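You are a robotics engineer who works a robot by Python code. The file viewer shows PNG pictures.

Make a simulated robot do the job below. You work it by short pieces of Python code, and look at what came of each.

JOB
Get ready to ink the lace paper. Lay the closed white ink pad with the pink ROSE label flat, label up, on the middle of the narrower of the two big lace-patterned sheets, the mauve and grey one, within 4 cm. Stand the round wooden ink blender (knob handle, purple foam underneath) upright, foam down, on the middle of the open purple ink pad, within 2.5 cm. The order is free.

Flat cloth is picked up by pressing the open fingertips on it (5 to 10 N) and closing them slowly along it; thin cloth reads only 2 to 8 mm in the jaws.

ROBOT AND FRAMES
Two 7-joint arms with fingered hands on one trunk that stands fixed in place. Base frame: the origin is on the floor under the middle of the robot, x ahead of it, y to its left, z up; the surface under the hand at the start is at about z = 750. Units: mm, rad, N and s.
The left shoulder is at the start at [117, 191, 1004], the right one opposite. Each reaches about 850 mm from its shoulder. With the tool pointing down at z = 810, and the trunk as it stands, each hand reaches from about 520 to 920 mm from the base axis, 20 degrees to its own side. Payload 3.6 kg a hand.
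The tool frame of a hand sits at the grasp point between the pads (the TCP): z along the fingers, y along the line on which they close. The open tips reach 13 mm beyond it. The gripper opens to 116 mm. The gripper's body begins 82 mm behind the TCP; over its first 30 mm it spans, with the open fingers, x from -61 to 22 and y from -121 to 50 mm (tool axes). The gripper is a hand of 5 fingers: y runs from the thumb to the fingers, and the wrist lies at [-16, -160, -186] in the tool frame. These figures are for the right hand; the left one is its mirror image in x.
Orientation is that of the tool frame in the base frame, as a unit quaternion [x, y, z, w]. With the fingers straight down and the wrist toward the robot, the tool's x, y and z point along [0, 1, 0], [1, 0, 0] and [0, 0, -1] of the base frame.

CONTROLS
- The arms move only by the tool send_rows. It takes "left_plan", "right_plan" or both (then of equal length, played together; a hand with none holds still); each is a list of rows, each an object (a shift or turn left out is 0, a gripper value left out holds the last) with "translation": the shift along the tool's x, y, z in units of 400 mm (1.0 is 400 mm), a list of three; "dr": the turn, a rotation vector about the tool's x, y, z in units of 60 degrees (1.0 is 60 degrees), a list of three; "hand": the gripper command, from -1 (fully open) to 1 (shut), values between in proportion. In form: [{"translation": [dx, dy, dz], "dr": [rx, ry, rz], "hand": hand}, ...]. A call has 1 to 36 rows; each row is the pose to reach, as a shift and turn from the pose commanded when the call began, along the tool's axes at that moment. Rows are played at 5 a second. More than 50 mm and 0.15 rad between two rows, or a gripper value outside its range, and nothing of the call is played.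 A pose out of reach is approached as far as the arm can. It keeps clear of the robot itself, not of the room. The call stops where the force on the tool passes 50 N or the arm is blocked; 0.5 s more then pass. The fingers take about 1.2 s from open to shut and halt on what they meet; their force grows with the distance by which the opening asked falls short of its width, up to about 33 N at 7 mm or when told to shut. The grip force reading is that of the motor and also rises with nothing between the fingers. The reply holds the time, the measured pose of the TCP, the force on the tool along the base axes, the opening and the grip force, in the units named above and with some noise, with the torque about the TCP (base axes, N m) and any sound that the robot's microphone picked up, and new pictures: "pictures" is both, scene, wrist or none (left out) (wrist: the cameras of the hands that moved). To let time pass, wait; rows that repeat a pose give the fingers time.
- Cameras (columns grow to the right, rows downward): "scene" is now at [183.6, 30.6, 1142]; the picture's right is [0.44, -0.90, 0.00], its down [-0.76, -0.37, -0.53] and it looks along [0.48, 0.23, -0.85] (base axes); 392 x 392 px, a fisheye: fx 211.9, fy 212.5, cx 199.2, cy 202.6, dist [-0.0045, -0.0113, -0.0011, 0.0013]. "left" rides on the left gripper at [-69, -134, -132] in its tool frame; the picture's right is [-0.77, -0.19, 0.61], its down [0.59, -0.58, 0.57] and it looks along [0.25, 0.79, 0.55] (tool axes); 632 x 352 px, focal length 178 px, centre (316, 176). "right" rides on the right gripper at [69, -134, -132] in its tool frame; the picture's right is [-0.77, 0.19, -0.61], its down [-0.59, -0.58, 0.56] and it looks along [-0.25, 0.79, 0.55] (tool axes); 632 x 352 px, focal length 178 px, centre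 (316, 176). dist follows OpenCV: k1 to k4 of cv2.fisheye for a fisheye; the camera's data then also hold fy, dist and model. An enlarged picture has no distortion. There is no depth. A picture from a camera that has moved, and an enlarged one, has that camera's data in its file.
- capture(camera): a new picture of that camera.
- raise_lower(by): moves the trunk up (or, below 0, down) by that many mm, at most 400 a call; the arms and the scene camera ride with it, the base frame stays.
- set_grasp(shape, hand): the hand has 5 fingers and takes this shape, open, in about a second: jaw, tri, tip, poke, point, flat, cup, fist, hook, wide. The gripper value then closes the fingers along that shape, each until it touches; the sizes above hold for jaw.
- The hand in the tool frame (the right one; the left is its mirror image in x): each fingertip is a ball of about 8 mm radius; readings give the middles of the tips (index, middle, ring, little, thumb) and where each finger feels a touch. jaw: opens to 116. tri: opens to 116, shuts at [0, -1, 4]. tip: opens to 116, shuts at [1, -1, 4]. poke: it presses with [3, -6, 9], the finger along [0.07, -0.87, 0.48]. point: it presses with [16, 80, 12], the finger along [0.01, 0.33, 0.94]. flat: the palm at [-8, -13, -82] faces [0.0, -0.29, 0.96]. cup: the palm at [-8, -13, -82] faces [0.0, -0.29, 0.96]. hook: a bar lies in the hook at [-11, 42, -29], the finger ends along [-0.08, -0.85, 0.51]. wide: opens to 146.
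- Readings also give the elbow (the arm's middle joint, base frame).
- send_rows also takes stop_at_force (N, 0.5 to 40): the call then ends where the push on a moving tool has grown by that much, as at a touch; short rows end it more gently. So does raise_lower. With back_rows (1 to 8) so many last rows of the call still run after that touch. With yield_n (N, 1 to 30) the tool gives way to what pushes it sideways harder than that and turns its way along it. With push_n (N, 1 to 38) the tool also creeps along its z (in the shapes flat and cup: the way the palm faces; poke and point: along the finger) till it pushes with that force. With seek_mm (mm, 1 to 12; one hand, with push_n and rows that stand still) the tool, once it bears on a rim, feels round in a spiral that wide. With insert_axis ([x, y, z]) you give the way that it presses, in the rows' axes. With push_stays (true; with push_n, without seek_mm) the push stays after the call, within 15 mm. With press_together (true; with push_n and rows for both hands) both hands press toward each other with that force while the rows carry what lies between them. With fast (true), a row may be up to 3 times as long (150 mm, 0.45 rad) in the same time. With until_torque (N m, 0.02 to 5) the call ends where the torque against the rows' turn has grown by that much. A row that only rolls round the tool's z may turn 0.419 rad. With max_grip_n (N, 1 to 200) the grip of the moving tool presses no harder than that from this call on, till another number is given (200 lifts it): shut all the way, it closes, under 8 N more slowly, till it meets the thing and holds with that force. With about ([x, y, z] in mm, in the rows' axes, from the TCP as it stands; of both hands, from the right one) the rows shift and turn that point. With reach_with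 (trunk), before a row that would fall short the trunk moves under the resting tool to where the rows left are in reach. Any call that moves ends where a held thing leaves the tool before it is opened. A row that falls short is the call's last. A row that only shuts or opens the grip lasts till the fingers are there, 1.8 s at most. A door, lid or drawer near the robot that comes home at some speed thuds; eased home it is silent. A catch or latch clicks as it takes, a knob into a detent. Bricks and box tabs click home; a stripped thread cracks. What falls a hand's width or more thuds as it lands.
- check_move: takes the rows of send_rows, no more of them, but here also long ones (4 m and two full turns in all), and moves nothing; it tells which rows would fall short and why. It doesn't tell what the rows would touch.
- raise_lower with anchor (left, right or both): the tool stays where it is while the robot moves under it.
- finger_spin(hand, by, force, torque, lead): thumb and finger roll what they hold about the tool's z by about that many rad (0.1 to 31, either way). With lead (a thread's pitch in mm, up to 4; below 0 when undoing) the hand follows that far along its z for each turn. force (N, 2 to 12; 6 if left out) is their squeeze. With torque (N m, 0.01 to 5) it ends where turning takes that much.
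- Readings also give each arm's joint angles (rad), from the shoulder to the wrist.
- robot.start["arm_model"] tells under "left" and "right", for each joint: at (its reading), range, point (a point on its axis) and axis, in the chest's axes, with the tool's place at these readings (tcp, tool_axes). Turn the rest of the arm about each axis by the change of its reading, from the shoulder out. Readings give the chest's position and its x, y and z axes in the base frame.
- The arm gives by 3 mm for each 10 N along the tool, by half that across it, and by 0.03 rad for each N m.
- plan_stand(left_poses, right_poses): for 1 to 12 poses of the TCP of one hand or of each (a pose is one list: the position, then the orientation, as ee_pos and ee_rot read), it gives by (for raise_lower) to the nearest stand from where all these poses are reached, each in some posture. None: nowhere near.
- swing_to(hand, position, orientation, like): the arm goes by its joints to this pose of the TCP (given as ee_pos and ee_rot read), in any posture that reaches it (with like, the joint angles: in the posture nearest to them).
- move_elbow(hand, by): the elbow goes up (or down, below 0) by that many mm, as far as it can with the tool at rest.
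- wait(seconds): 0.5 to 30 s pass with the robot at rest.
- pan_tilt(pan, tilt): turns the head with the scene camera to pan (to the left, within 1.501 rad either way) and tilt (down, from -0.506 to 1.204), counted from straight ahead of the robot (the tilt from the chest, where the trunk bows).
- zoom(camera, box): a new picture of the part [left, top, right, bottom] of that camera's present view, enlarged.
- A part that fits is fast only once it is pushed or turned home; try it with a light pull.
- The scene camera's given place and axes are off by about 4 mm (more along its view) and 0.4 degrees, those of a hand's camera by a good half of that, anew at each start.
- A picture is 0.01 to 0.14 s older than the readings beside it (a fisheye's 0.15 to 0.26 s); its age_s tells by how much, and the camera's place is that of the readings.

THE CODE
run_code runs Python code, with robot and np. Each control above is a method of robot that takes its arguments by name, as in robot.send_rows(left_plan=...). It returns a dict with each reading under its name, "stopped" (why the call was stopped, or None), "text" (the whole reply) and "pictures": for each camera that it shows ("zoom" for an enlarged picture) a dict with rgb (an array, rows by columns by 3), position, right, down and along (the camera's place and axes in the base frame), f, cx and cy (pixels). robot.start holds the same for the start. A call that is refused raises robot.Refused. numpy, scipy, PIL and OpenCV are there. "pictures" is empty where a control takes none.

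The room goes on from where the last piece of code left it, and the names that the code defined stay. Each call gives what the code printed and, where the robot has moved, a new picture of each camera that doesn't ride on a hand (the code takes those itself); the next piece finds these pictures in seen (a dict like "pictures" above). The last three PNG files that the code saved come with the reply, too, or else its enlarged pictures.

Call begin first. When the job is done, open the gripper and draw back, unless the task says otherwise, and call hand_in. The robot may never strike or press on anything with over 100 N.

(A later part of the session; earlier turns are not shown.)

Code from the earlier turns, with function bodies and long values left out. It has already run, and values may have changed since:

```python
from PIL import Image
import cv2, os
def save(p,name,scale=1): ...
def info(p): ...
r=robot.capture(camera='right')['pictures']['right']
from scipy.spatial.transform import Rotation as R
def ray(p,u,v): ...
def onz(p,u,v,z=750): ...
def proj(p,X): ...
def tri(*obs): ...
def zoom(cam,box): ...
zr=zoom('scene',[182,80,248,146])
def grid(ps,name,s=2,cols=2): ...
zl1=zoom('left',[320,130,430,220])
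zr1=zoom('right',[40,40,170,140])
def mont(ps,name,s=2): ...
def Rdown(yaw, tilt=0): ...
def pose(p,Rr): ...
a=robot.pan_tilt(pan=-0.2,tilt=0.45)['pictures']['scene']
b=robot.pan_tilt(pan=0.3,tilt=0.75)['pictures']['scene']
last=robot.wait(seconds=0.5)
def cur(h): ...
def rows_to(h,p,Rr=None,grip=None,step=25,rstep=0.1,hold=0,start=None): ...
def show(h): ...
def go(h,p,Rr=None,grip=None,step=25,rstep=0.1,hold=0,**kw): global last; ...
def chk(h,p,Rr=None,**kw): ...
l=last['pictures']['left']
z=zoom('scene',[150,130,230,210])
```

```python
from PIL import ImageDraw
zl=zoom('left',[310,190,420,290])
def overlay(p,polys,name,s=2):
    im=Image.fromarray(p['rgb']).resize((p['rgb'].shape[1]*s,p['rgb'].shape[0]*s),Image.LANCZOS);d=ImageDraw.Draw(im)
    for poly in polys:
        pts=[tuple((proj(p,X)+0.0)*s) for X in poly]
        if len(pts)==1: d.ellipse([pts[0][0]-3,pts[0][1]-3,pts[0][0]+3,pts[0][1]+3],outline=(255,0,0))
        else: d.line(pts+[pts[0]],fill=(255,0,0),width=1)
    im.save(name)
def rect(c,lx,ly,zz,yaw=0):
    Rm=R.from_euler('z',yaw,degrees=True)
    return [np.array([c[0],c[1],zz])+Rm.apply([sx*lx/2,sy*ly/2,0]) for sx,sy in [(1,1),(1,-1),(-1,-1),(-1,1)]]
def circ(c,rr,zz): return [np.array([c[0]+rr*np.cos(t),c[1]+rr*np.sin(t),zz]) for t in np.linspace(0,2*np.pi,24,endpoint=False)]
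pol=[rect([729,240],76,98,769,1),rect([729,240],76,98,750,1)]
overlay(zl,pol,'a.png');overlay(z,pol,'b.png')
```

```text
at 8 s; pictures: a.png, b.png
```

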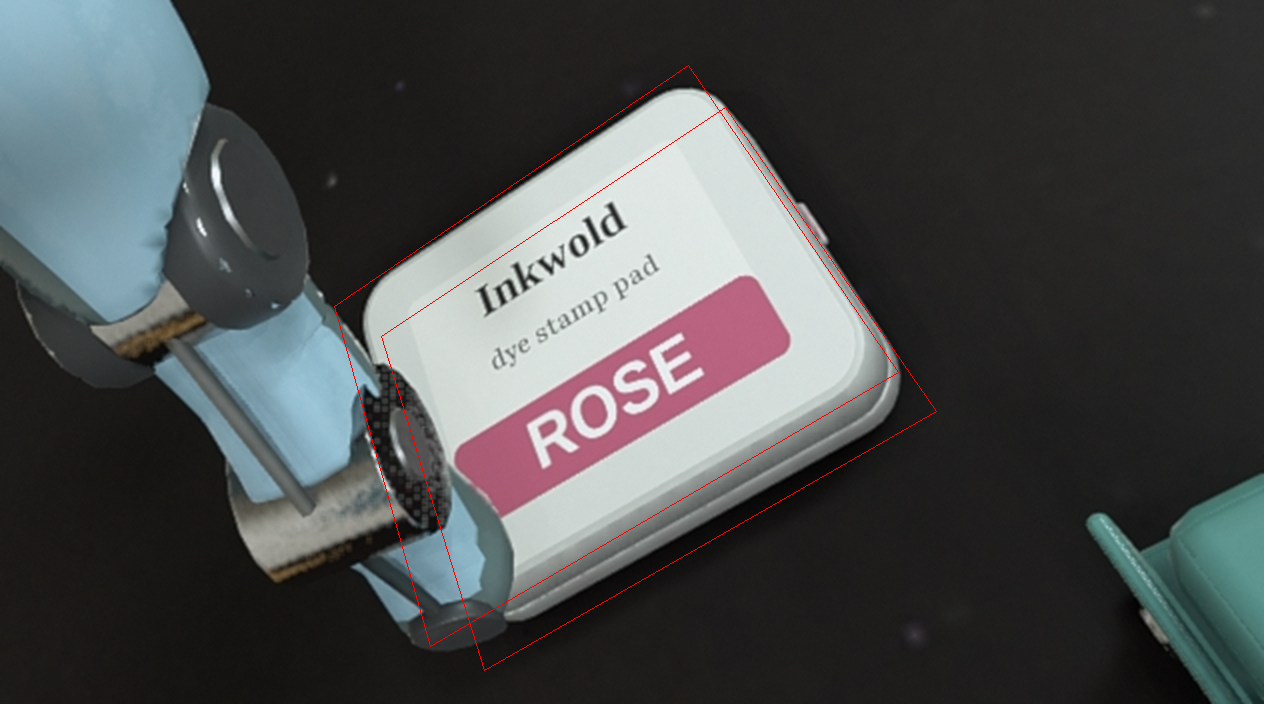

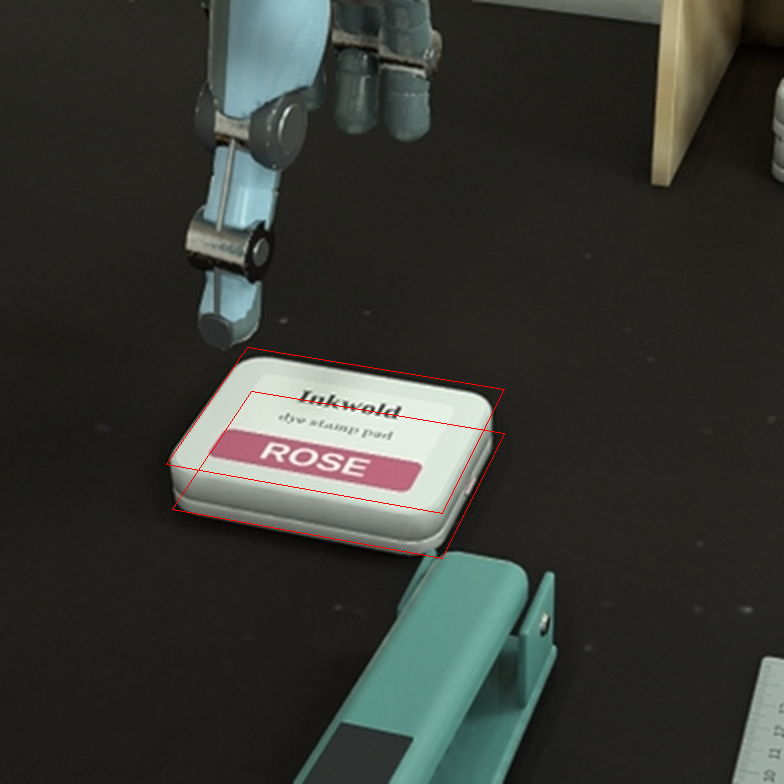

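```python
go('left',[729,239,790],Rdown(1),step=15,hold=1)
print(last['left_fingertips'])
go('left',[729,239,759],Rdown(1),step=2,stop_at_force=3,pictures='both')
print(last['text'])
save(last['pictures']['left'],'a.png',2)
z=zoom('scene',[150,130,230,210]); save(z,'b.png',2)
```

```text
left pos [728.8 239.6 789.9] yaw 1.0 z-axis [-0.0, 0.003, -1.0] F [-0.4, -0.2, 0.3] T [0.02, 0.01, 0.01] w 115.9 gf 0.1 elbow [328.8, 378.5, 867.9] q [0.981, 0.845, -0.298, 1.627, 0.595, -1.293, 0.541] stop None
[[-9.7, 66.1, 5.1], [10.3, 65.2, 5.0], [28.7, 66.2, -0.2], [43.9, 66.2, -20.0], [0.0, -67.0, 4.3]]
left pos [730.1 239.4 762.7] yaw 1.3 z-axis [0.006, -0.006, -1.0] F [0.0, -0.4, 2.5] T [-0.01, -0.09, -0.04] w 116.0 gf 0.0 elbow [325.2, 370.8, 855.1] q [0.935, 0.819, -0.309, 1.613, 0.553, -1.236, 0.557] stop stopped in row 16 (left hand): the force on the tool changed by as much as was asked; the commanded pose now lies on the row's line, as far along as the tool got
clock: 13.4
left_ee_pos: [730.1, 239.4, 762.7]
left_ee_rot: [0.699, 0.715, 0.0, 0.004]
left_wrist_force: [0.0, -0.4, 2.5]
left_wrist_torque: [-0.01, -0.09, -0.04]
left_width: 116.0
left_grip_force: 0.0
left_shape: jaw
left_fingertips: [[-9.7, 66.1, 5.1], [10.8, 66.0, 4.1], [28.7, 66.2, -0.2], [43.9, 66.2, -20.0], [0.0, -67.0, 4.3]]
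left_touch: [-, [13.7, 67.9, 13.5], -, -, -]
left_joint angles: [0.935, 0.819, -0.309, 1.613, 0.553, -1.236, 0.557]
left_elbow: [325.2, 370.8, 855.1]
right_ee_pos: [579.6, -301.1, 939.6]
right_ee_rot: [0.707, 0.707, -0.001, 0.0]
right_wrist_force: [0.4, 0.0, -0.2]
right_wrist_torque: [-0.02, -0.01, 0.01]
right_width: 115.9
right_grip_force: 0.0
right_shape: jaw
right_fingertips: [[9.6, 65.8, 5.4], [-10.6, 66.1, 5.0], [-28.1, 66.2, -0.9], [-44.2, 65.7, -20.7], [-0.4, -67.1, 4.0]]
right_joint angles: [0.791, 1.325, 0.101, 2.1, 1.11, -1.55, 0.667]
right_elbow: [243.8, -473.6, 959.7]
left joints allow a turn about the tool's z of: [1.047, -1.396]
trunk travel left (down, up): [-200.0, 562.0]
chest position: [82.1, -0.9, 1009.2]
chest axes: [[0.962, 0.0, -0.2731], [0.0001, 1.0, 0.0002], [0.2731, -0.0002, 0.962]]
head pan, tilt: [0.298, 0.75]
stopped in row 16 (left hand): the force on the tool changed by as much as was asked; the commanded pose now lies on the row's line, as far along as the tool got
at 13 s; pictures: scene, a.png, b.png
```

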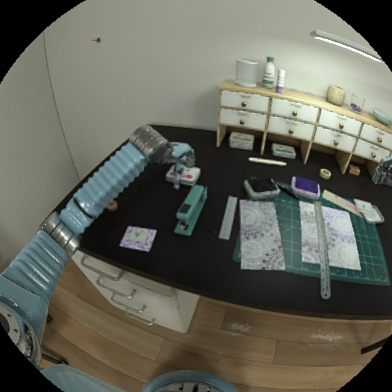

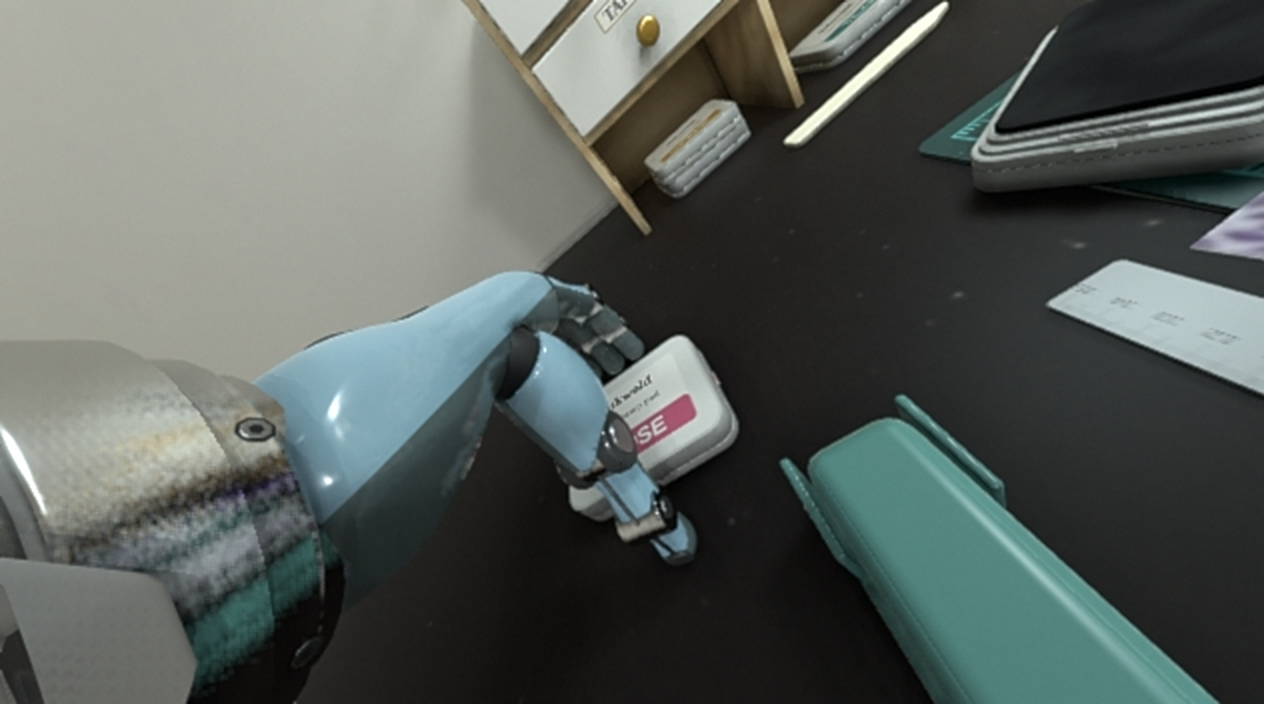

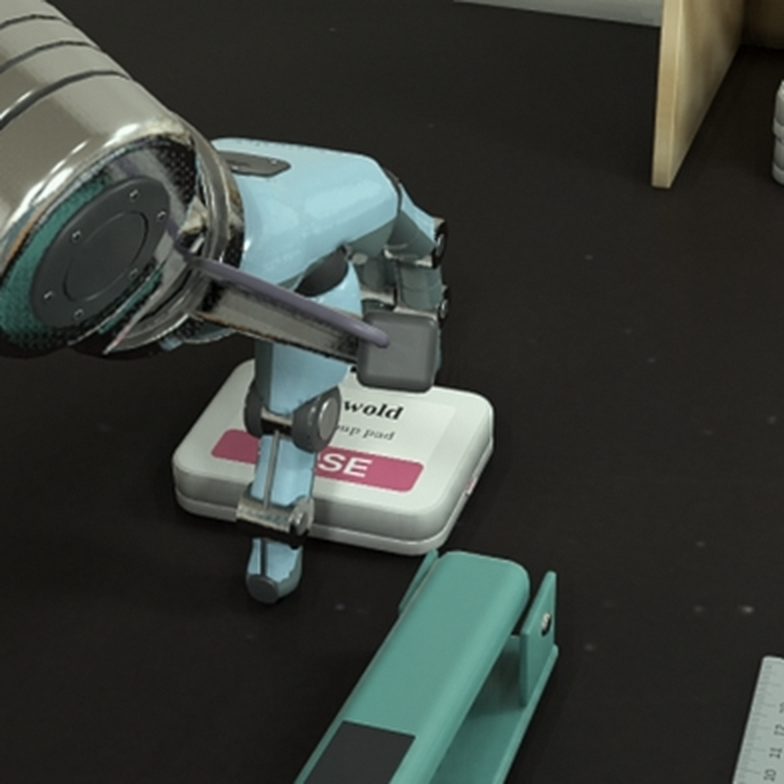

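```python
def grip(h,vals,**kw):
    global last
    last=robot.send_rows(**{h+'_plan':[{'hand':float(v)} for v in vals]},**kw); show(h)
    print(' tips',last[h+'_fingertips'],'touch',last.get(h+'_touch'))
go('left',[729,239,765.5],Rdown(1),hold=1)
grip('left',[-0.8,-0.6])
grip('left',[-0.45,-0.3,-0.15,0.0,0.3,1,1],max_grip_n=14,pictures='both')
save(last['pictures']['left'],'a.png',2)
z=zoom('scene',[150,130,230,210]); save(z,'b.png',2)
```

```text
left pos [729.5 238.8 764.4] yaw 1.0 z-axis [-0.004, 0.001, -1.0] F [0.5, -0.2, -0.1] T [0.01, 0.0, 0.0] w 116.1 gf 0.1 elbow [328.2, 374.1, 855.3] q [0.948, 0.824, -0.311, 1.611, 0.569, -1.25, 0.543] stop None
left pos [729.5 238.7 764.4] yaw 1.0 z-axis [-0.007, 0.001, -1.0] F [-0.1, -0.5, -1.0] T [0.0, 0.02, 0.04] w 94.7 gf 0.1 elbow [327.3, 371.4, 853.9] q [0.948, 0.824, -0.311, 1.611, 0.569, -1.25, 0.543] stop None
 tips [[-9.5, 54.2, 5.1], [10.4, 53.2, 5.6], [26.6, 55.1, 0.2], [44.5, 58.2, -16.5], [-0.2, -55.8, 3.7]] touch None
left pos [729.6 238.  764.8] yaw 0.8 z-axis [-0.007, 0.001, -1.0] F [1.0, 0.6, 2.0] T [-0.02, 0.01, 0.0] w 75.8 gf 14.3 elbow [326.0, 371.5, 857.1] q [0.949, 0.824, -0.311, 1.609, 0.571, -1.253, 0.541] stop None
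 tips [[-8.6, 46.4, 4.5], [9.0, 47.1, 3.5], [27.9, 47.7, -0.4], [43.9, 43.9, -16.0], [-0.7, -44.0, 5.3]] touch [[-7.4, 40.6, 5.0], [10.2, 41.4, 3.4], [28.2, 42.1, 0.6], None, [-1.6, -33.6, -2.4]]
at 18 s; pictures: scene, a.png, b.png
```

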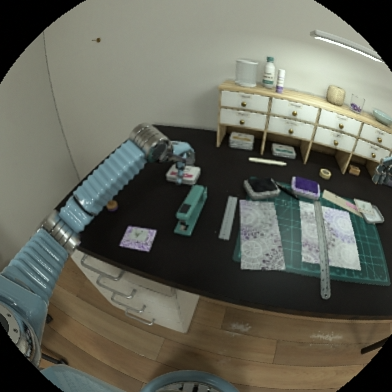

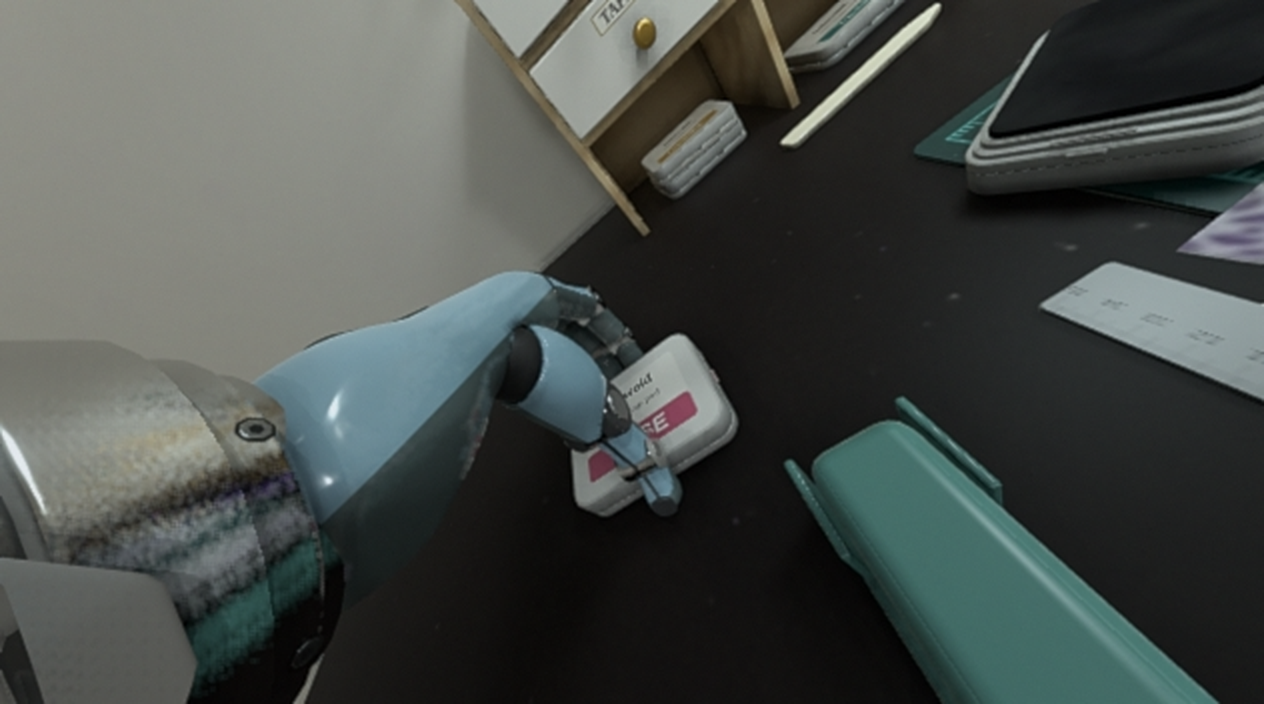

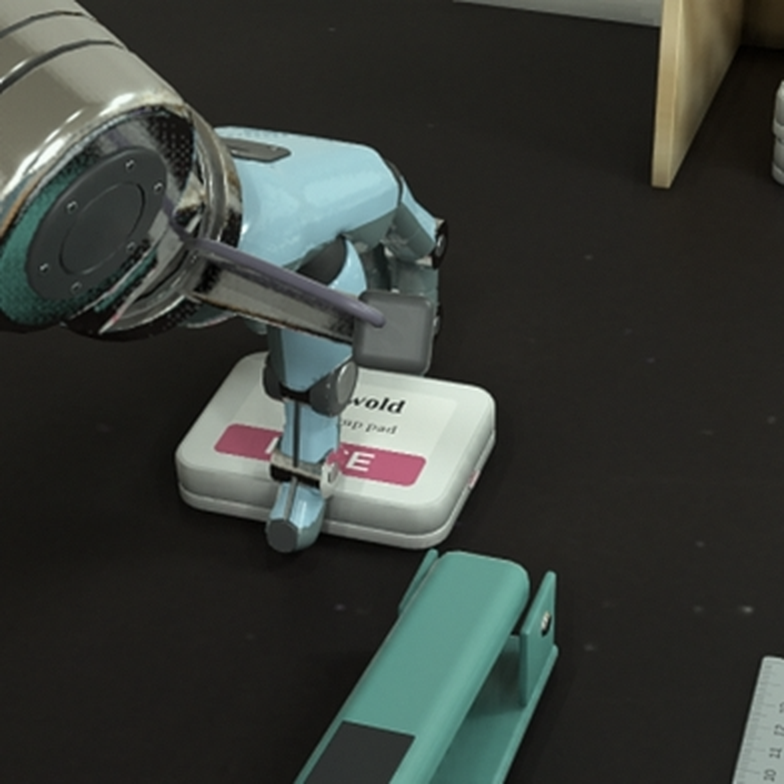

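```python
def look(box,h='left',n=''):
    global zz_,ww_
    ww_=robot.capture(camera=h)['pictures'][h]; save(ww_,'a%s.png'%n,2)
    zz_=zoom('scene',box); save(zz_,'b%s.png'%n,2)
def touch(h): print(' tips',last[h+'_fingertips'],'touch',last.get(h+'_touch'))
go('left',[729.5,238.5,781],Rdown(1),step=4,hold=2); touch('left')
look([150,130,230,210])
```

```text
left pos [729.3 238.3 783.3] yaw 0.8 z-axis [-0.003, 0.003, -1.0] F [0.2, -0.3, 5.1] T [0.01, 0.17, 0.03] w 52.1 gf 14.3 elbow [327.9, 373.4, 864.2] q [0.97, 0.836, -0.3, 1.623, 0.586, -1.285, 0.541] stop None
 tips [[-9.0, 33.8, 4.4], [10.3, 35.2, 5.0], [26.8, 44.0, -0.1], [43.6, 34.4, -15.8], [1.0, -30.5, 4.9]] touch [[-8.3, 28.4, 6.4], [10.1, 29.7, 7.0], None, None, [1.2, -27.9, 12.2]]
at 20 s; pictures: scene, a.png, b.png
```

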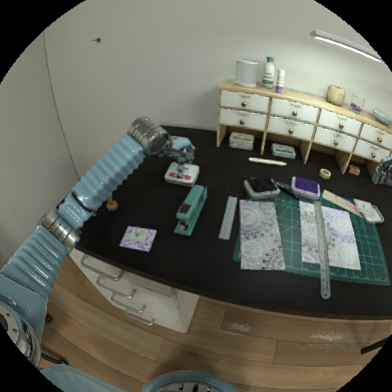

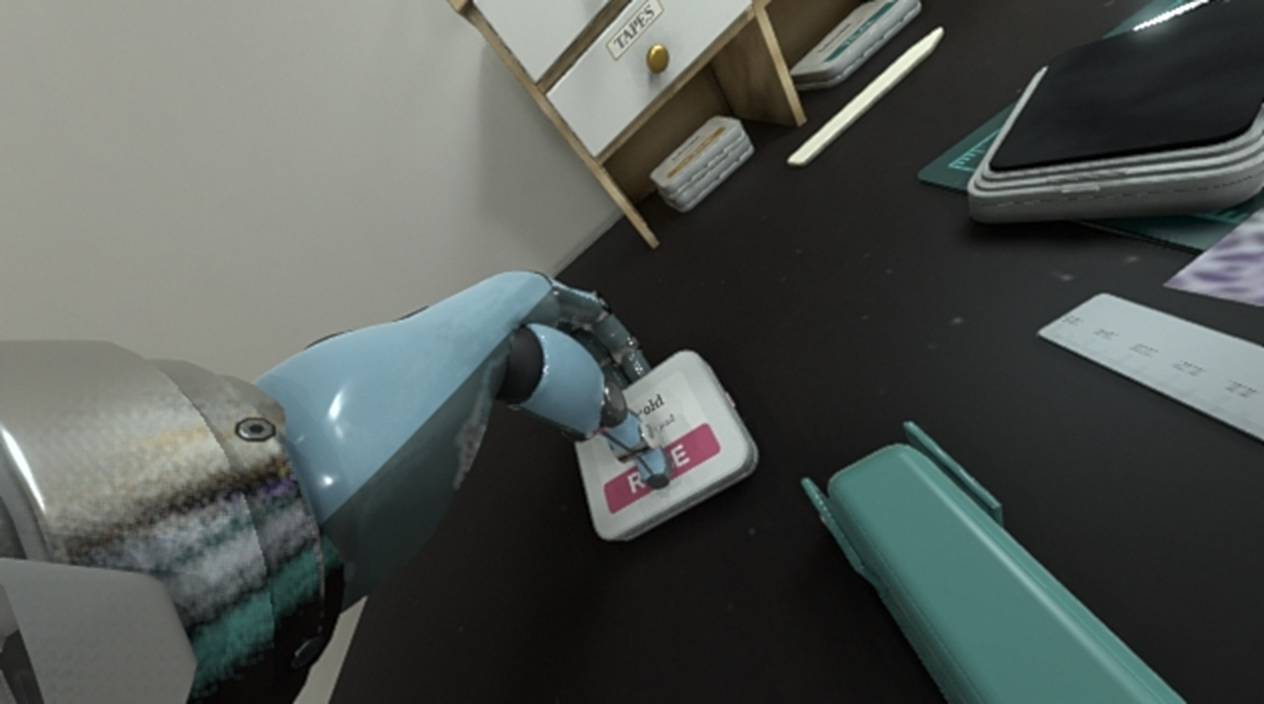

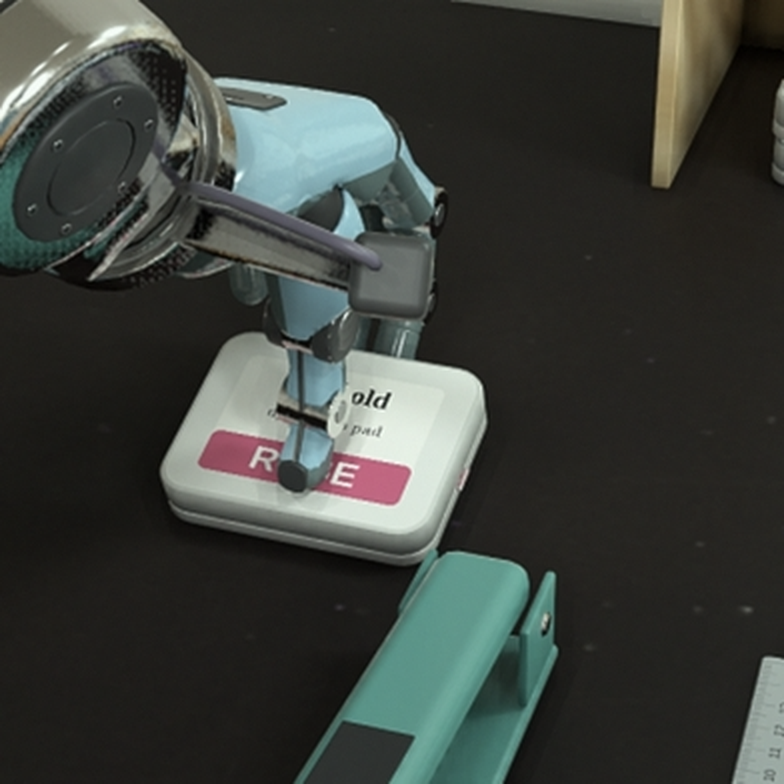

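```python
n=8
rows=[{'dr':[10.0/60*i/n,0,0]} for i in range(1,n+1)]
last=robot.send_rows(left_plan=rows,about=[0,-46,33],stop_at_force=6); show('left'); touch('left')
look([150,130,230,210])
```

```text
left pos [733.7 237.7 774.7] yaw 1.1 z-axis [-0.17, -0.003, -0.985] F [-1.2, -0.6, 1.6] T [0.0, 0.02, 0.04] w 23.2 gf 11.2 elbow [357.5, 355.1, 883.3] q [1.101, 0.803, -0.337, 1.436, 0.688, -1.393, 0.459] stop stopped in row 8 (left hand): the held thing left the tool; the commanded pose is now the measured one
 tips [[-8.0, 14.2, 4.0], [9.7, 18.4, 4.3], [25.5, 39.9, -0.2], [44.1, 17.2, -16.7], [0.4, -11.3, 0.8]] touch [[-7.6, 8.6, 4.5], None, None, None, [-0.4, -10.8, 9.3]]
at 22 s; pictures: scene, a.png, b.png
```

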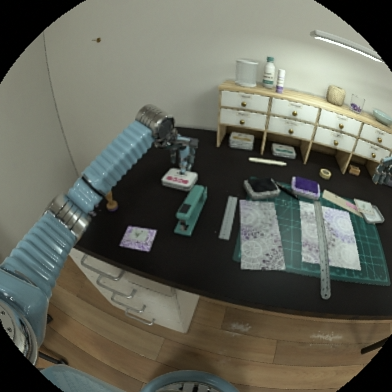

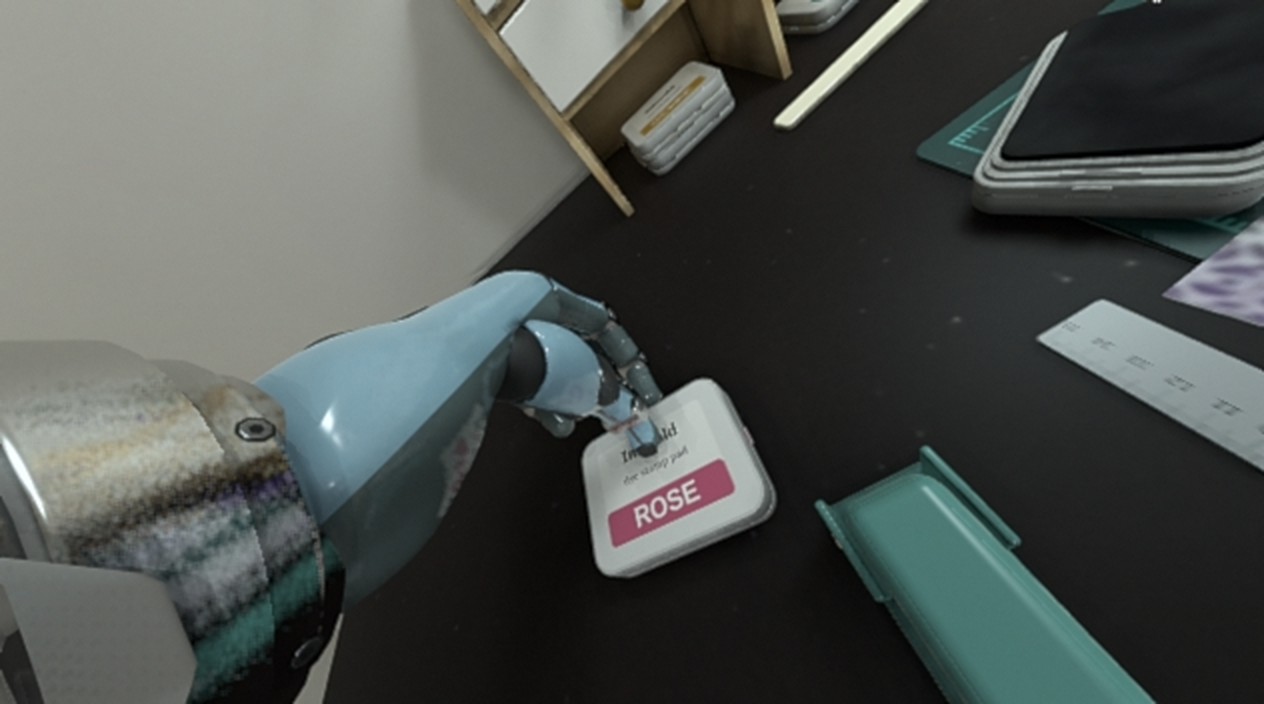

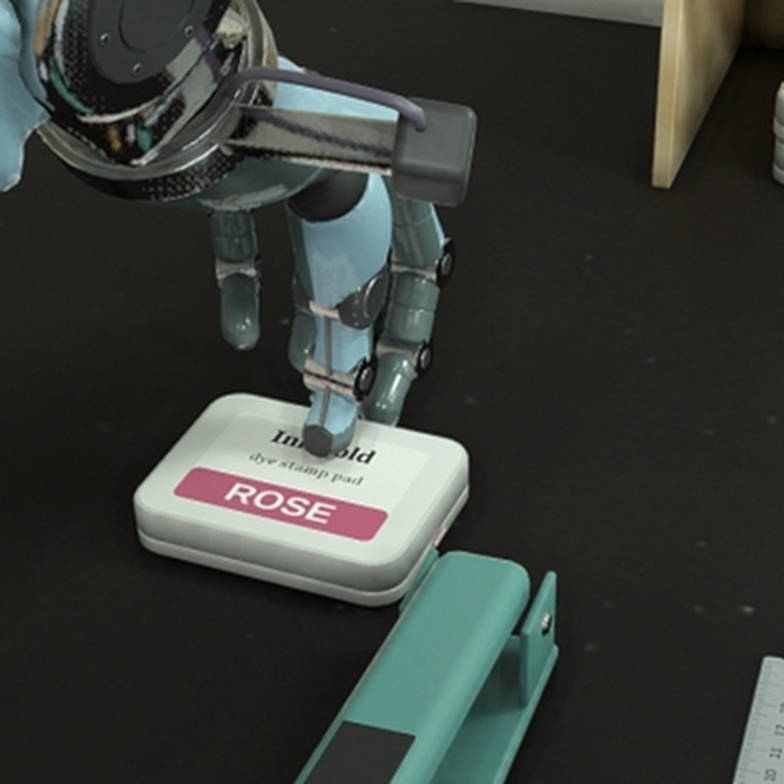

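```python
p,Rr=cur('left')
go('left',p+[3,0,8],Rr,grip=0.45,step=3)
go('left',[733,240,870],Rdown(0),step=20,hold=1)
print(last.get('left_touch'))
res={}
for shp in ('jaw','tri','tip','wide'):
    last=robot.set_grasp(shape=shp,hand='left')
    v=-0.31 if shp!='wide' else -0.04
    grip('left',[v,v,v])
    res[shp]=(zoom('left',[240,125,400,295]),zoom('scene',[160,125,210,175]))
mont([res[s][0] for s in res],'a.png',1); mont([res[s][1] for s in res],'b.png',1)
```

```text
left pos [737.4 238.6 782.2] yaw 1.2 z-axis [-0.17, -0.003, -0.985] F [0.0, -0.7, 0.5] T [0.0, 0.0, -0.02] w 32.1 gf 0.0 elbow [359.3, 356.5, 888.6] q [1.117, 0.808, -0.33, 1.436, 0.695, -1.408, 0.456] stop None
left pos [733.6 240.1 872.1] yaw -0.3 z-axis [0.004, 0.001, -1.0] F [-0.5, -0.6, 0.0] T [0.01, -0.02, 0.01] w 32.2 gf 0.1 elbow [352.8, 374.1, 903.8] q [1.126, 0.887, -0.246, 1.621, 0.696, -1.435, 0.487] stop None
None
left pos [732.2 240.2 872. ] yaw -0.3 z-axis [0.004, 0.001, -1.0] F [-0.2, -0.3, -0.5] T [0.01, 0.01, -0.02] w 75.3 gf 0.0 elbow [352.8, 374.1, 903.8] q [1.127, 0.885, -0.248, 1.616, 0.696, -1.433, 0.485] stop None
 tips [[-8.1, 44.8, 4.7], [9.1, 45.3, 4.7], [26.7, 47.0, 0.0], [42.7, 48.8, -15.9], [-0.1, -47.3, 4.8]] touch None
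left pos [732.2 240.2 872. ] yaw -0.3 z-axis [0.004, 0.001, -1.0] F [-0.7, 0.6, -0.2] T [0.01, -0.02, -0.01] w 75.8 gf 0.1 elbow [352.8, 374.1, 903.8] q [1.127, 0.885, -0.248, 1.616, 0.696, -1.433, 0.485] stop None
 tips [[-9.0, 45.1, 5.2], [9.4, 46.3, 5.0], [25.7, -26.7, -50.9], [36.8, -29.5, -60.0], [-0.2, -46.8, 5.8]] touch None
left pos [732.2 240.2 872. ] yaw -0.3 z-axis [0.004, 0.001, -1.0] F [0.4, 0.4, 0.3] T [-0.01, 0.0, 0.0] w 76.1 gf 0.0 elbow [352.8, 374.1, 903.8] q [1.127, 0.885, -0.248, 1.616, 0.696, -1.433, 0.485] stop None
 tips [[-0.2, 46.5, 5.1], [9.1, -19.6, -41.0], [25.7, -26.7, -50.9], [36.8, -29.5, -60.0], [0.1, -46.1, 4.1]] touch None
left pos [732.2 240.2 872. ] yaw -0.3 z-axis [0.004, 0.001, -1.0] F [0.3, -0.2, -0.2] T [0.01, 0.02, -0.01] w 75.4 gf 0.0 elbow [352.8, 374.1, 903.8] q [1.127, 0.885, -0.248, 1.616, 0.696, -1.433, 0.485] stop None
 tips [[-8.3, 45.6, 4.7], [9.8, 46.3, 4.7], [26.4, 47.0, -1.0], [43.1, 49.0, -16.1], [0.5, -47.0, 4.6]] touch None
cell 632 352
cell 392 392
at 38 s; pictures: scene, a.png, b.png
```

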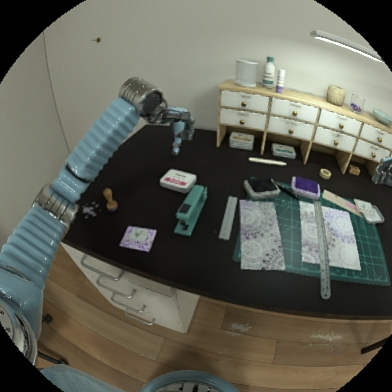

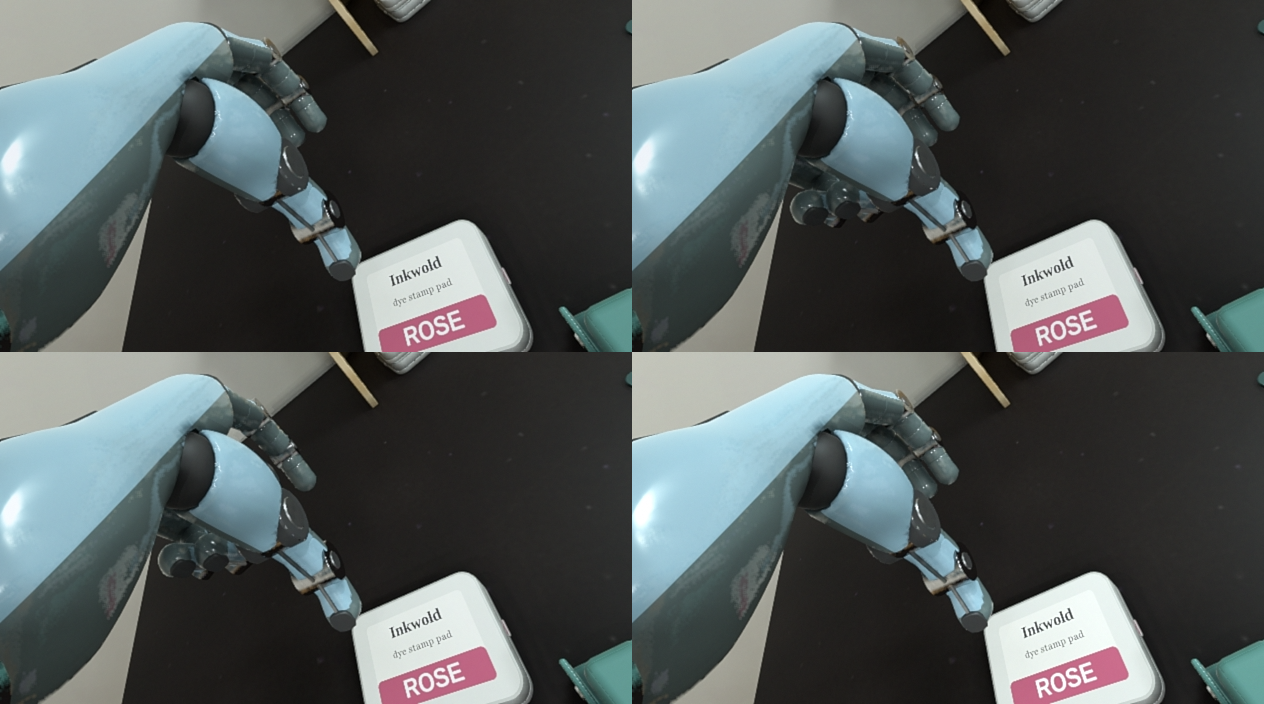

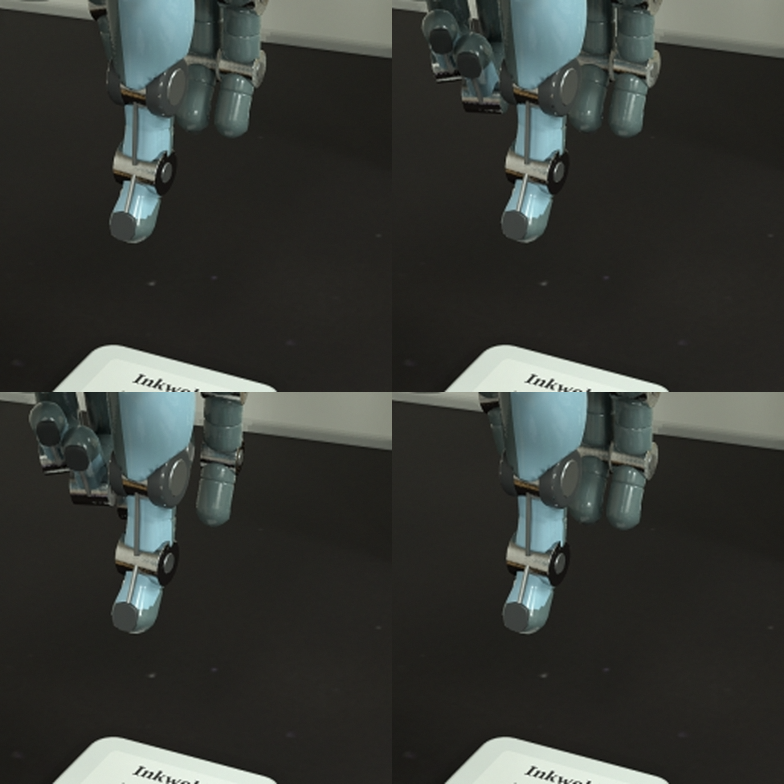

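```python
last=robot.set_grasp(shape='jaw',hand='left')
grip('left',[-0.31]*3)
chk('right',[700,-150,950],Rdown(35))
go('right',[700,-150,950],Rdown(35))
r=robot.capture(camera='right')['pictures']['right']; save(r,'a.png',2)
c=proj(r,cur('left')[0]+[0,0,30]);print(c)
zz=zoom('right',[max(0,c[0]-70),max(0,c[1]-60),c[0]+70,c[1]+60]); save(zz,'b.png',2)
```

```text
left pos [732.2 240.2 872. ] yaw -0.3 z-axis [0.004, 0.001, -1.0] F [-1.2, 0.5, -0.4] T [0.0, 0.01, 0.0] w 76.2 gf 0.0 elbow [352.8, 374.1, 903.8] q [1.127, 0.885, -0.248, 1.616, 0.696, -1.433, 0.485] stop None
 tips [[-7.7, 46.1, 5.1], [10.3, 46.5, 4.1], [27.5, 45.6, -0.7], [44.2, 48.8, -17.5], [-0.6, -47.2, 4.7]] touch None
every row is in reach
right fingertips at the last pose, as now bent (base frame): [[748.0, -105.0, 946.0], [759.0, -121.0, 946.0], [769.0, -136.0, 951.0], [778.0, -149.0, 971.0], [644.0, -189.0, 947.0]]
right pos [ 686.2 -150.8  962.2] yaw 35.1 z-axis [0.021, -0.004, -1.0] F [-1.1, 0.2, 0.5] T [-0.08, -0.05, -0.06] w 115.9 gf 0.1 elbow [326.0, -427.5, 976.7] q [1.194, 1.152, -0.042, 2.089, 1.349, -1.538, 0.337] stop None
[204.3  44.7]
at 44 s; pictures: scene, a.png, b.png
```

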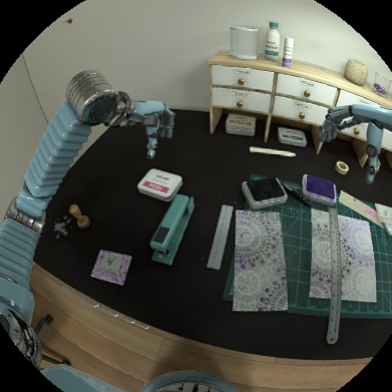

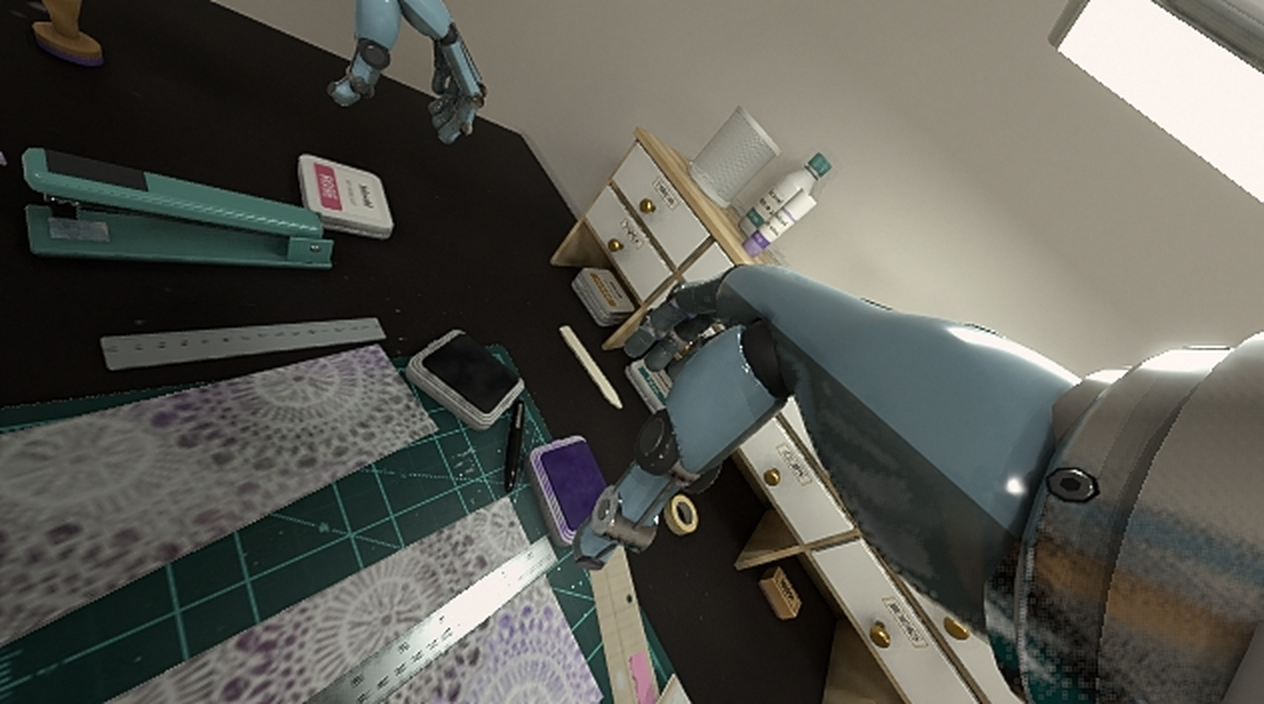

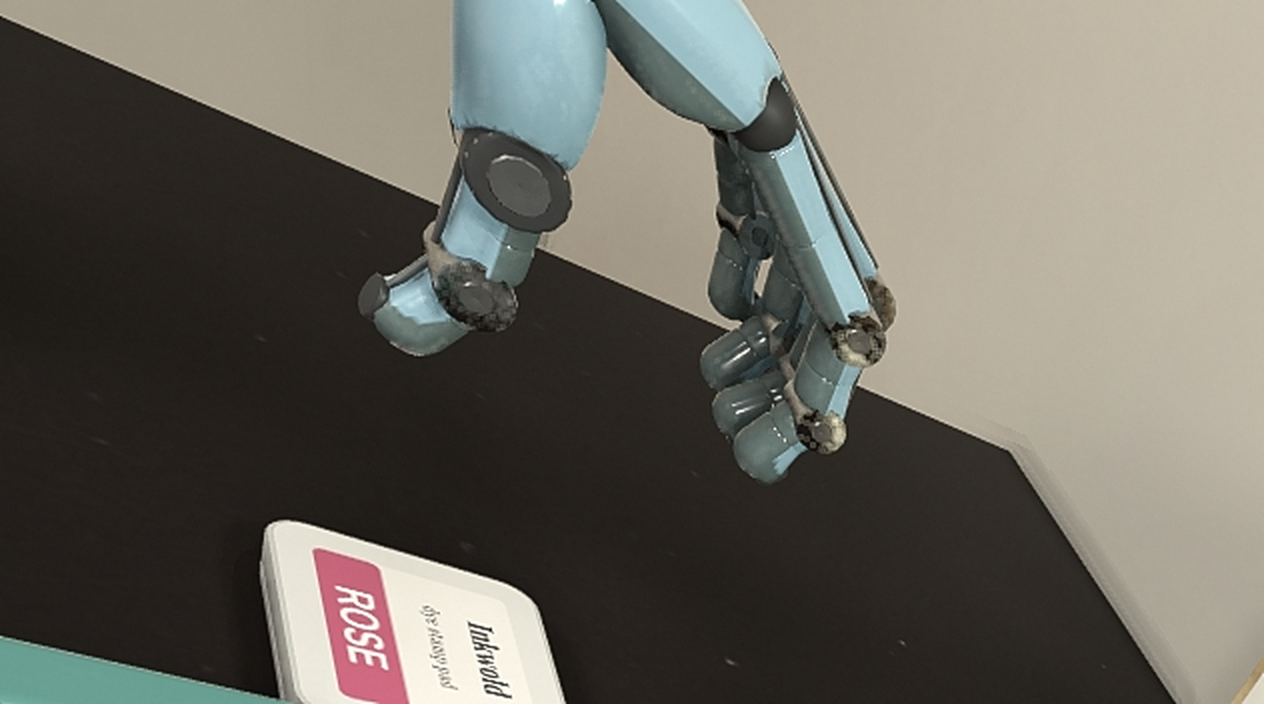

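```python
print(last['text'])
last=robot.wait(seconds=0.5); show('left');show('right');print(last['chest position'],last['trunk travel left (down, up)'])
def rectify(p,o,ex,ey,xr,yr,s=6):
    xs=np.arange(xr[0],xr[1],1/s);ys=np.arange(yr[0],yr[1],1/s)
    X=np.array(o)+xs[None,:,None]*np.array(ex)+ys[:,None,None]*np.array(ey)
    q=X-np.array(p['position']);x=q@np.array(p['right']);y=q@np.array(p['down']);z=q@np.array(p['along'])
    im=cv2.remap(p['rgb'],(p['cx']+p['f']*x/z-.5).astype('f4'),(p['cy']+p['f']*y/z-.5).astype('f4'),cv2.INTER_CUBIC)
    im=np.ascontiguousarray(im)
    for g in range(int(np.ceil(xr[0]/10))*10,int(xr[1]),10):
        u=int((g-xr[0])*s);im[:,u]=(im[:,u]*.6+np.array([255,0,0])*.4);cv2.putText(im,str(g),(u+1,12),0,.4,(255,255,0))
    for g in range(int(np.ceil(yr[0]/10))*10,int(yr[1]),10):
        v=int((g-yr[0])*s);im[v]=(im[v]*.6+np.array([255,0,0])*.4);cv2.putText(im,str(g),(1,v-1),0,.4,(255,255,0))
    return im
def side(h='left',cam='right',name='a.png'):
    p,Rr=cur(h);M=Rr.as_matrix()
    r=robot.capture(camera=cam)['pictures'][cam]; c=proj(r,p+[0,0,25])
    zz=zoom(cam,[max(0,c[0]-65),max(0,c[1]-45),c[0]+65,c[1]+45])
    Image.fromarray(rectify(zz,p,M[:,1],M[:,2],(-85,85),(-85,35))).save(name)
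side()
```

```text
clock: 44.4
left_ee_pos: [719.6, 245.4, 880.6]
left_ee_rot: [0.706, 0.708, 0.01, 0.003]
left_wrist_force: [-0.6, 0.0, 0.7]
left_wrist_torque: [0.05, -0.03, 0.02]
left_width: 76.0
left_grip_force: 0.0
left_shape: jaw
left_fingertips: [[-7.7, 46.1, 5.1], [10.3, 46.5, 4.1], [27.5, 45.6, -0.7], [44.2, 48.8, -17.5], [-0.6, -47.2, 4.7]]
left_joint angles: [0.922, 1.042, 0.026, 2.19, 0.787, -1.677, 0.681]
left_elbow: [296.1, 425.2, 905.1]
right_ee_pos: [686.2, -150.8, 962.2]
right_ee_rot: [0.461, 0.887, 0.003, 0.01]
right_wrist_force: [-1.1, 0.2, 0.5]
right_wrist_torque: [-0.08, -0.05, -0.06]
right_width: 115.9
right_grip_force: 0.1
right_shape: jaw
right_fingertips: [[9.6, 65.8, 5.4], [-10.6, 66.1, 5.0], [-28.1, 66.2, -0.9], [-44.2, 65.7, -20.7], [-0.4, -67.1, 4.0]]
right_joint angles: [1.194, 1.152, -0.042, 2.089, 1.349, -1.538, 0.337]
right_elbow: [326.0, -427.5, 976.7]
right joints allow a turn about the tool's z of: [2.094, -0.698]
trunk travel left (down, up): [-200.0, 562.0]
chest position: [205.7, -0.1, 1009.0]
chest axes: [[0.9209, 0.0001, -0.3898], [-0.0002, 1.0, -0.0001], [0.3898, 0.0001, 0.9209]]
head pan, tilt: [0.298, 0.75]
left pos [697.7 223.5 898.6] yaw -2.5 z-axis [0.051, 0.002, -0.999] F [3.5, -1.0, -0.3] T [0.06, 0.23, -0.03] w 76.0 gf 0.1 elbow [319.7, 411.2, 902.1] q [1.0, 0.99, -0.08, 2.077, 0.759, -1.625, 0.635] stop None
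right pos [ 659.  -134.2  976.5] yaw 37.3 z-axis [0.058, 0.014, -0.998] F [2.1, 1.2, -0.6] T [-0.13, 0.16, 0.07] w 115.9 gf 0.0 elbow [339.8, -409.1, 968.5] q [1.241, 1.082, -0.134, 1.988, 1.311, -1.494, 0.274] stop None
[148.2, -1.0, 1009.3] [-200.0, 562.0]
at 45 s; pictures: scene, a.png
```

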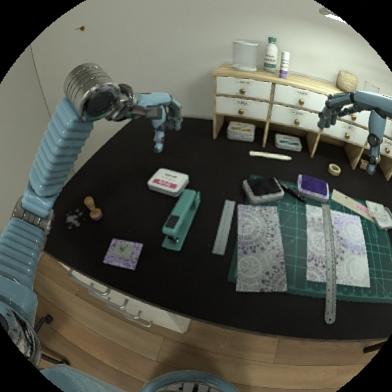

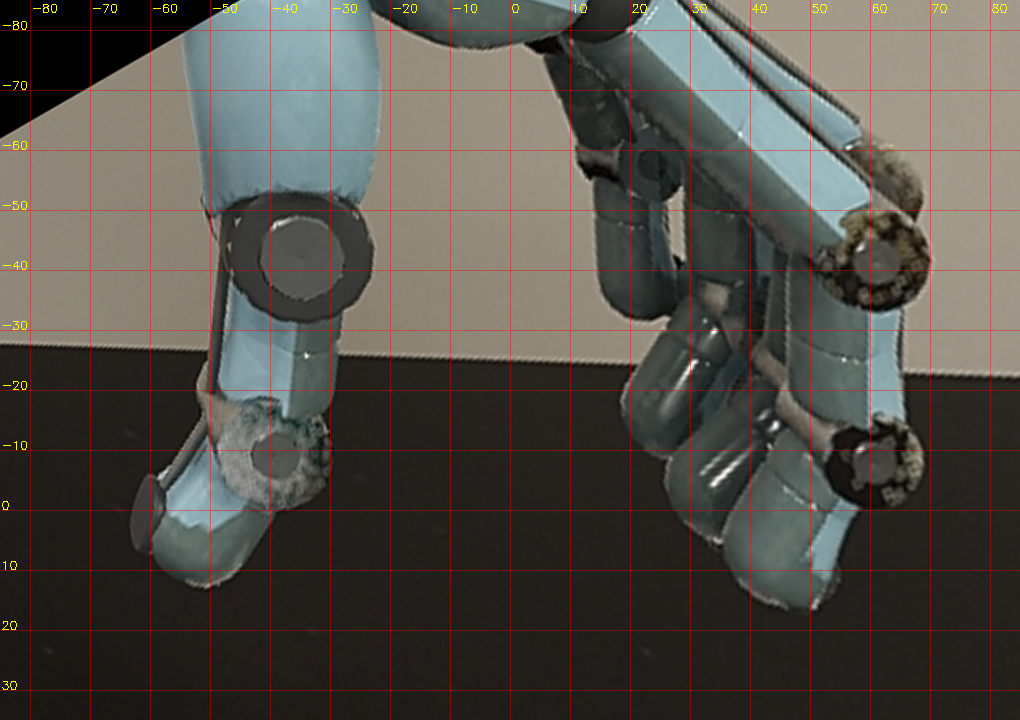

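```python
for i in range(4):
    last=robot.wait(seconds=1.0); print(last['chest position'],last['left_ee_pos'],last['right_ee_pos'])
show('left');show('right')
```

```text
[118.4, 0.2, 1009.4] [738.7, 241.4, 868.5] [704.4, -150.1, 947.0]
[229.6, -0.0, 1006.0] [769.8, 265.2, 836.6] [743.2, -164.9, 913.8]
[141.6, 0.6, 1008.7] [700.1, 221.1, 897.3] [660.6, -128.1, 970.8]
[128.7, 0.2, 1010.5] [742.5, 245.1, 864.6] [709.6, -154.1, 946.1]
left pos [742.5 245.1 864.6] yaw 0.5 z-axis [-0.018, -0.007, -1.0] F [-0.4, 1.1, -0.1] T [-0.05, -0.03, -0.03] w 76.0 gf 0.2 elbow [337.9, 390.4, 904.5] q [1.07, 0.937, -0.187, 1.773, 0.717, -1.504, 0.55] stop None
right pos [ 709.6 -154.1  946.1] yaw 34.5 z-axis [-0.017, 0.007, -1.0] F [-0.8, -0.9, 0.8] T [0.03, -0.01, 0.0] w 115.9 gf 0.1 elbow [358.5, -389.8, 961.6] q [1.29, 1.012, -0.25, 1.688, 1.264, -1.44, 0.115] stop None
at 49 s; pictures: scene
```

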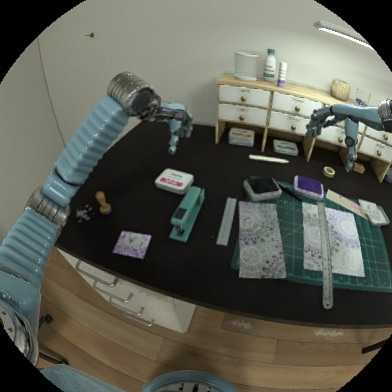

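```python
rows=rows_to('right',[570,-300,950],Rdown(0),start=(np.array([700,-150,950.]),Rdown(35)))
last=robot.send_rows(right_plan=rows); print(last['chest position'],last['left_ee_pos'],last['right_ee_pos'])
for i in range(5):
    last=robot.wait(seconds=0.7); print(last['chest position'],last['left_ee_pos'],last['right_ee_pos'])
show('left');show('right')
```

```text
[72.5, -0.6, 1009.2] [682.9, 208.0, 926.3] [521.7, -306.1, 1000.8]
[151.1, 0.3, 1009.3] [746.8, 250.4, 860.8] [579.8, -298.5, 944.6]
[173.5, -0.5, 1010.1] [728.6, 241.4, 882.3] [563.1, -303.0, 957.5]
[120.2, -0.3, 1010.1] [695.0, 216.1, 911.7] [533.2, -299.0, 996.3]
[108.7, 0.1, 1009.2] [735.7, 232.9, 880.0] [576.0, -301.3, 958.9]
[142.6, 0.4, 1009.9] [729.8, 247.0, 876.5] [562.9, -301.4, 948.9]
left pos [729.8 247.  876.5] yaw 1.3 z-axis [0.009, -0.014, -1.0] F [-0.3, -0.1, 0.2] T [0.01, -0.08, 0.0] w 76.0 gf 0.1 elbow [328.6, 400.3, 898.4] q [1.021, 0.949, -0.115, 1.897, 0.709, -1.567, 0.588] stop None
right pos [ 562.9 -301.4  948.9] yaw 0.5 z-axis [-0.023, -0.02, -1.0] F [0.0, -0.6, 0.1] T [0.04, -0.04, 0.03] w 115.9 gf 0.0 elbow [235.4, -473.3, 931.5] q [0.71, 1.23, 0.445, 2.309, 1.183, -1.829, 0.66] stop None
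at 57 s; pictures: scene
```

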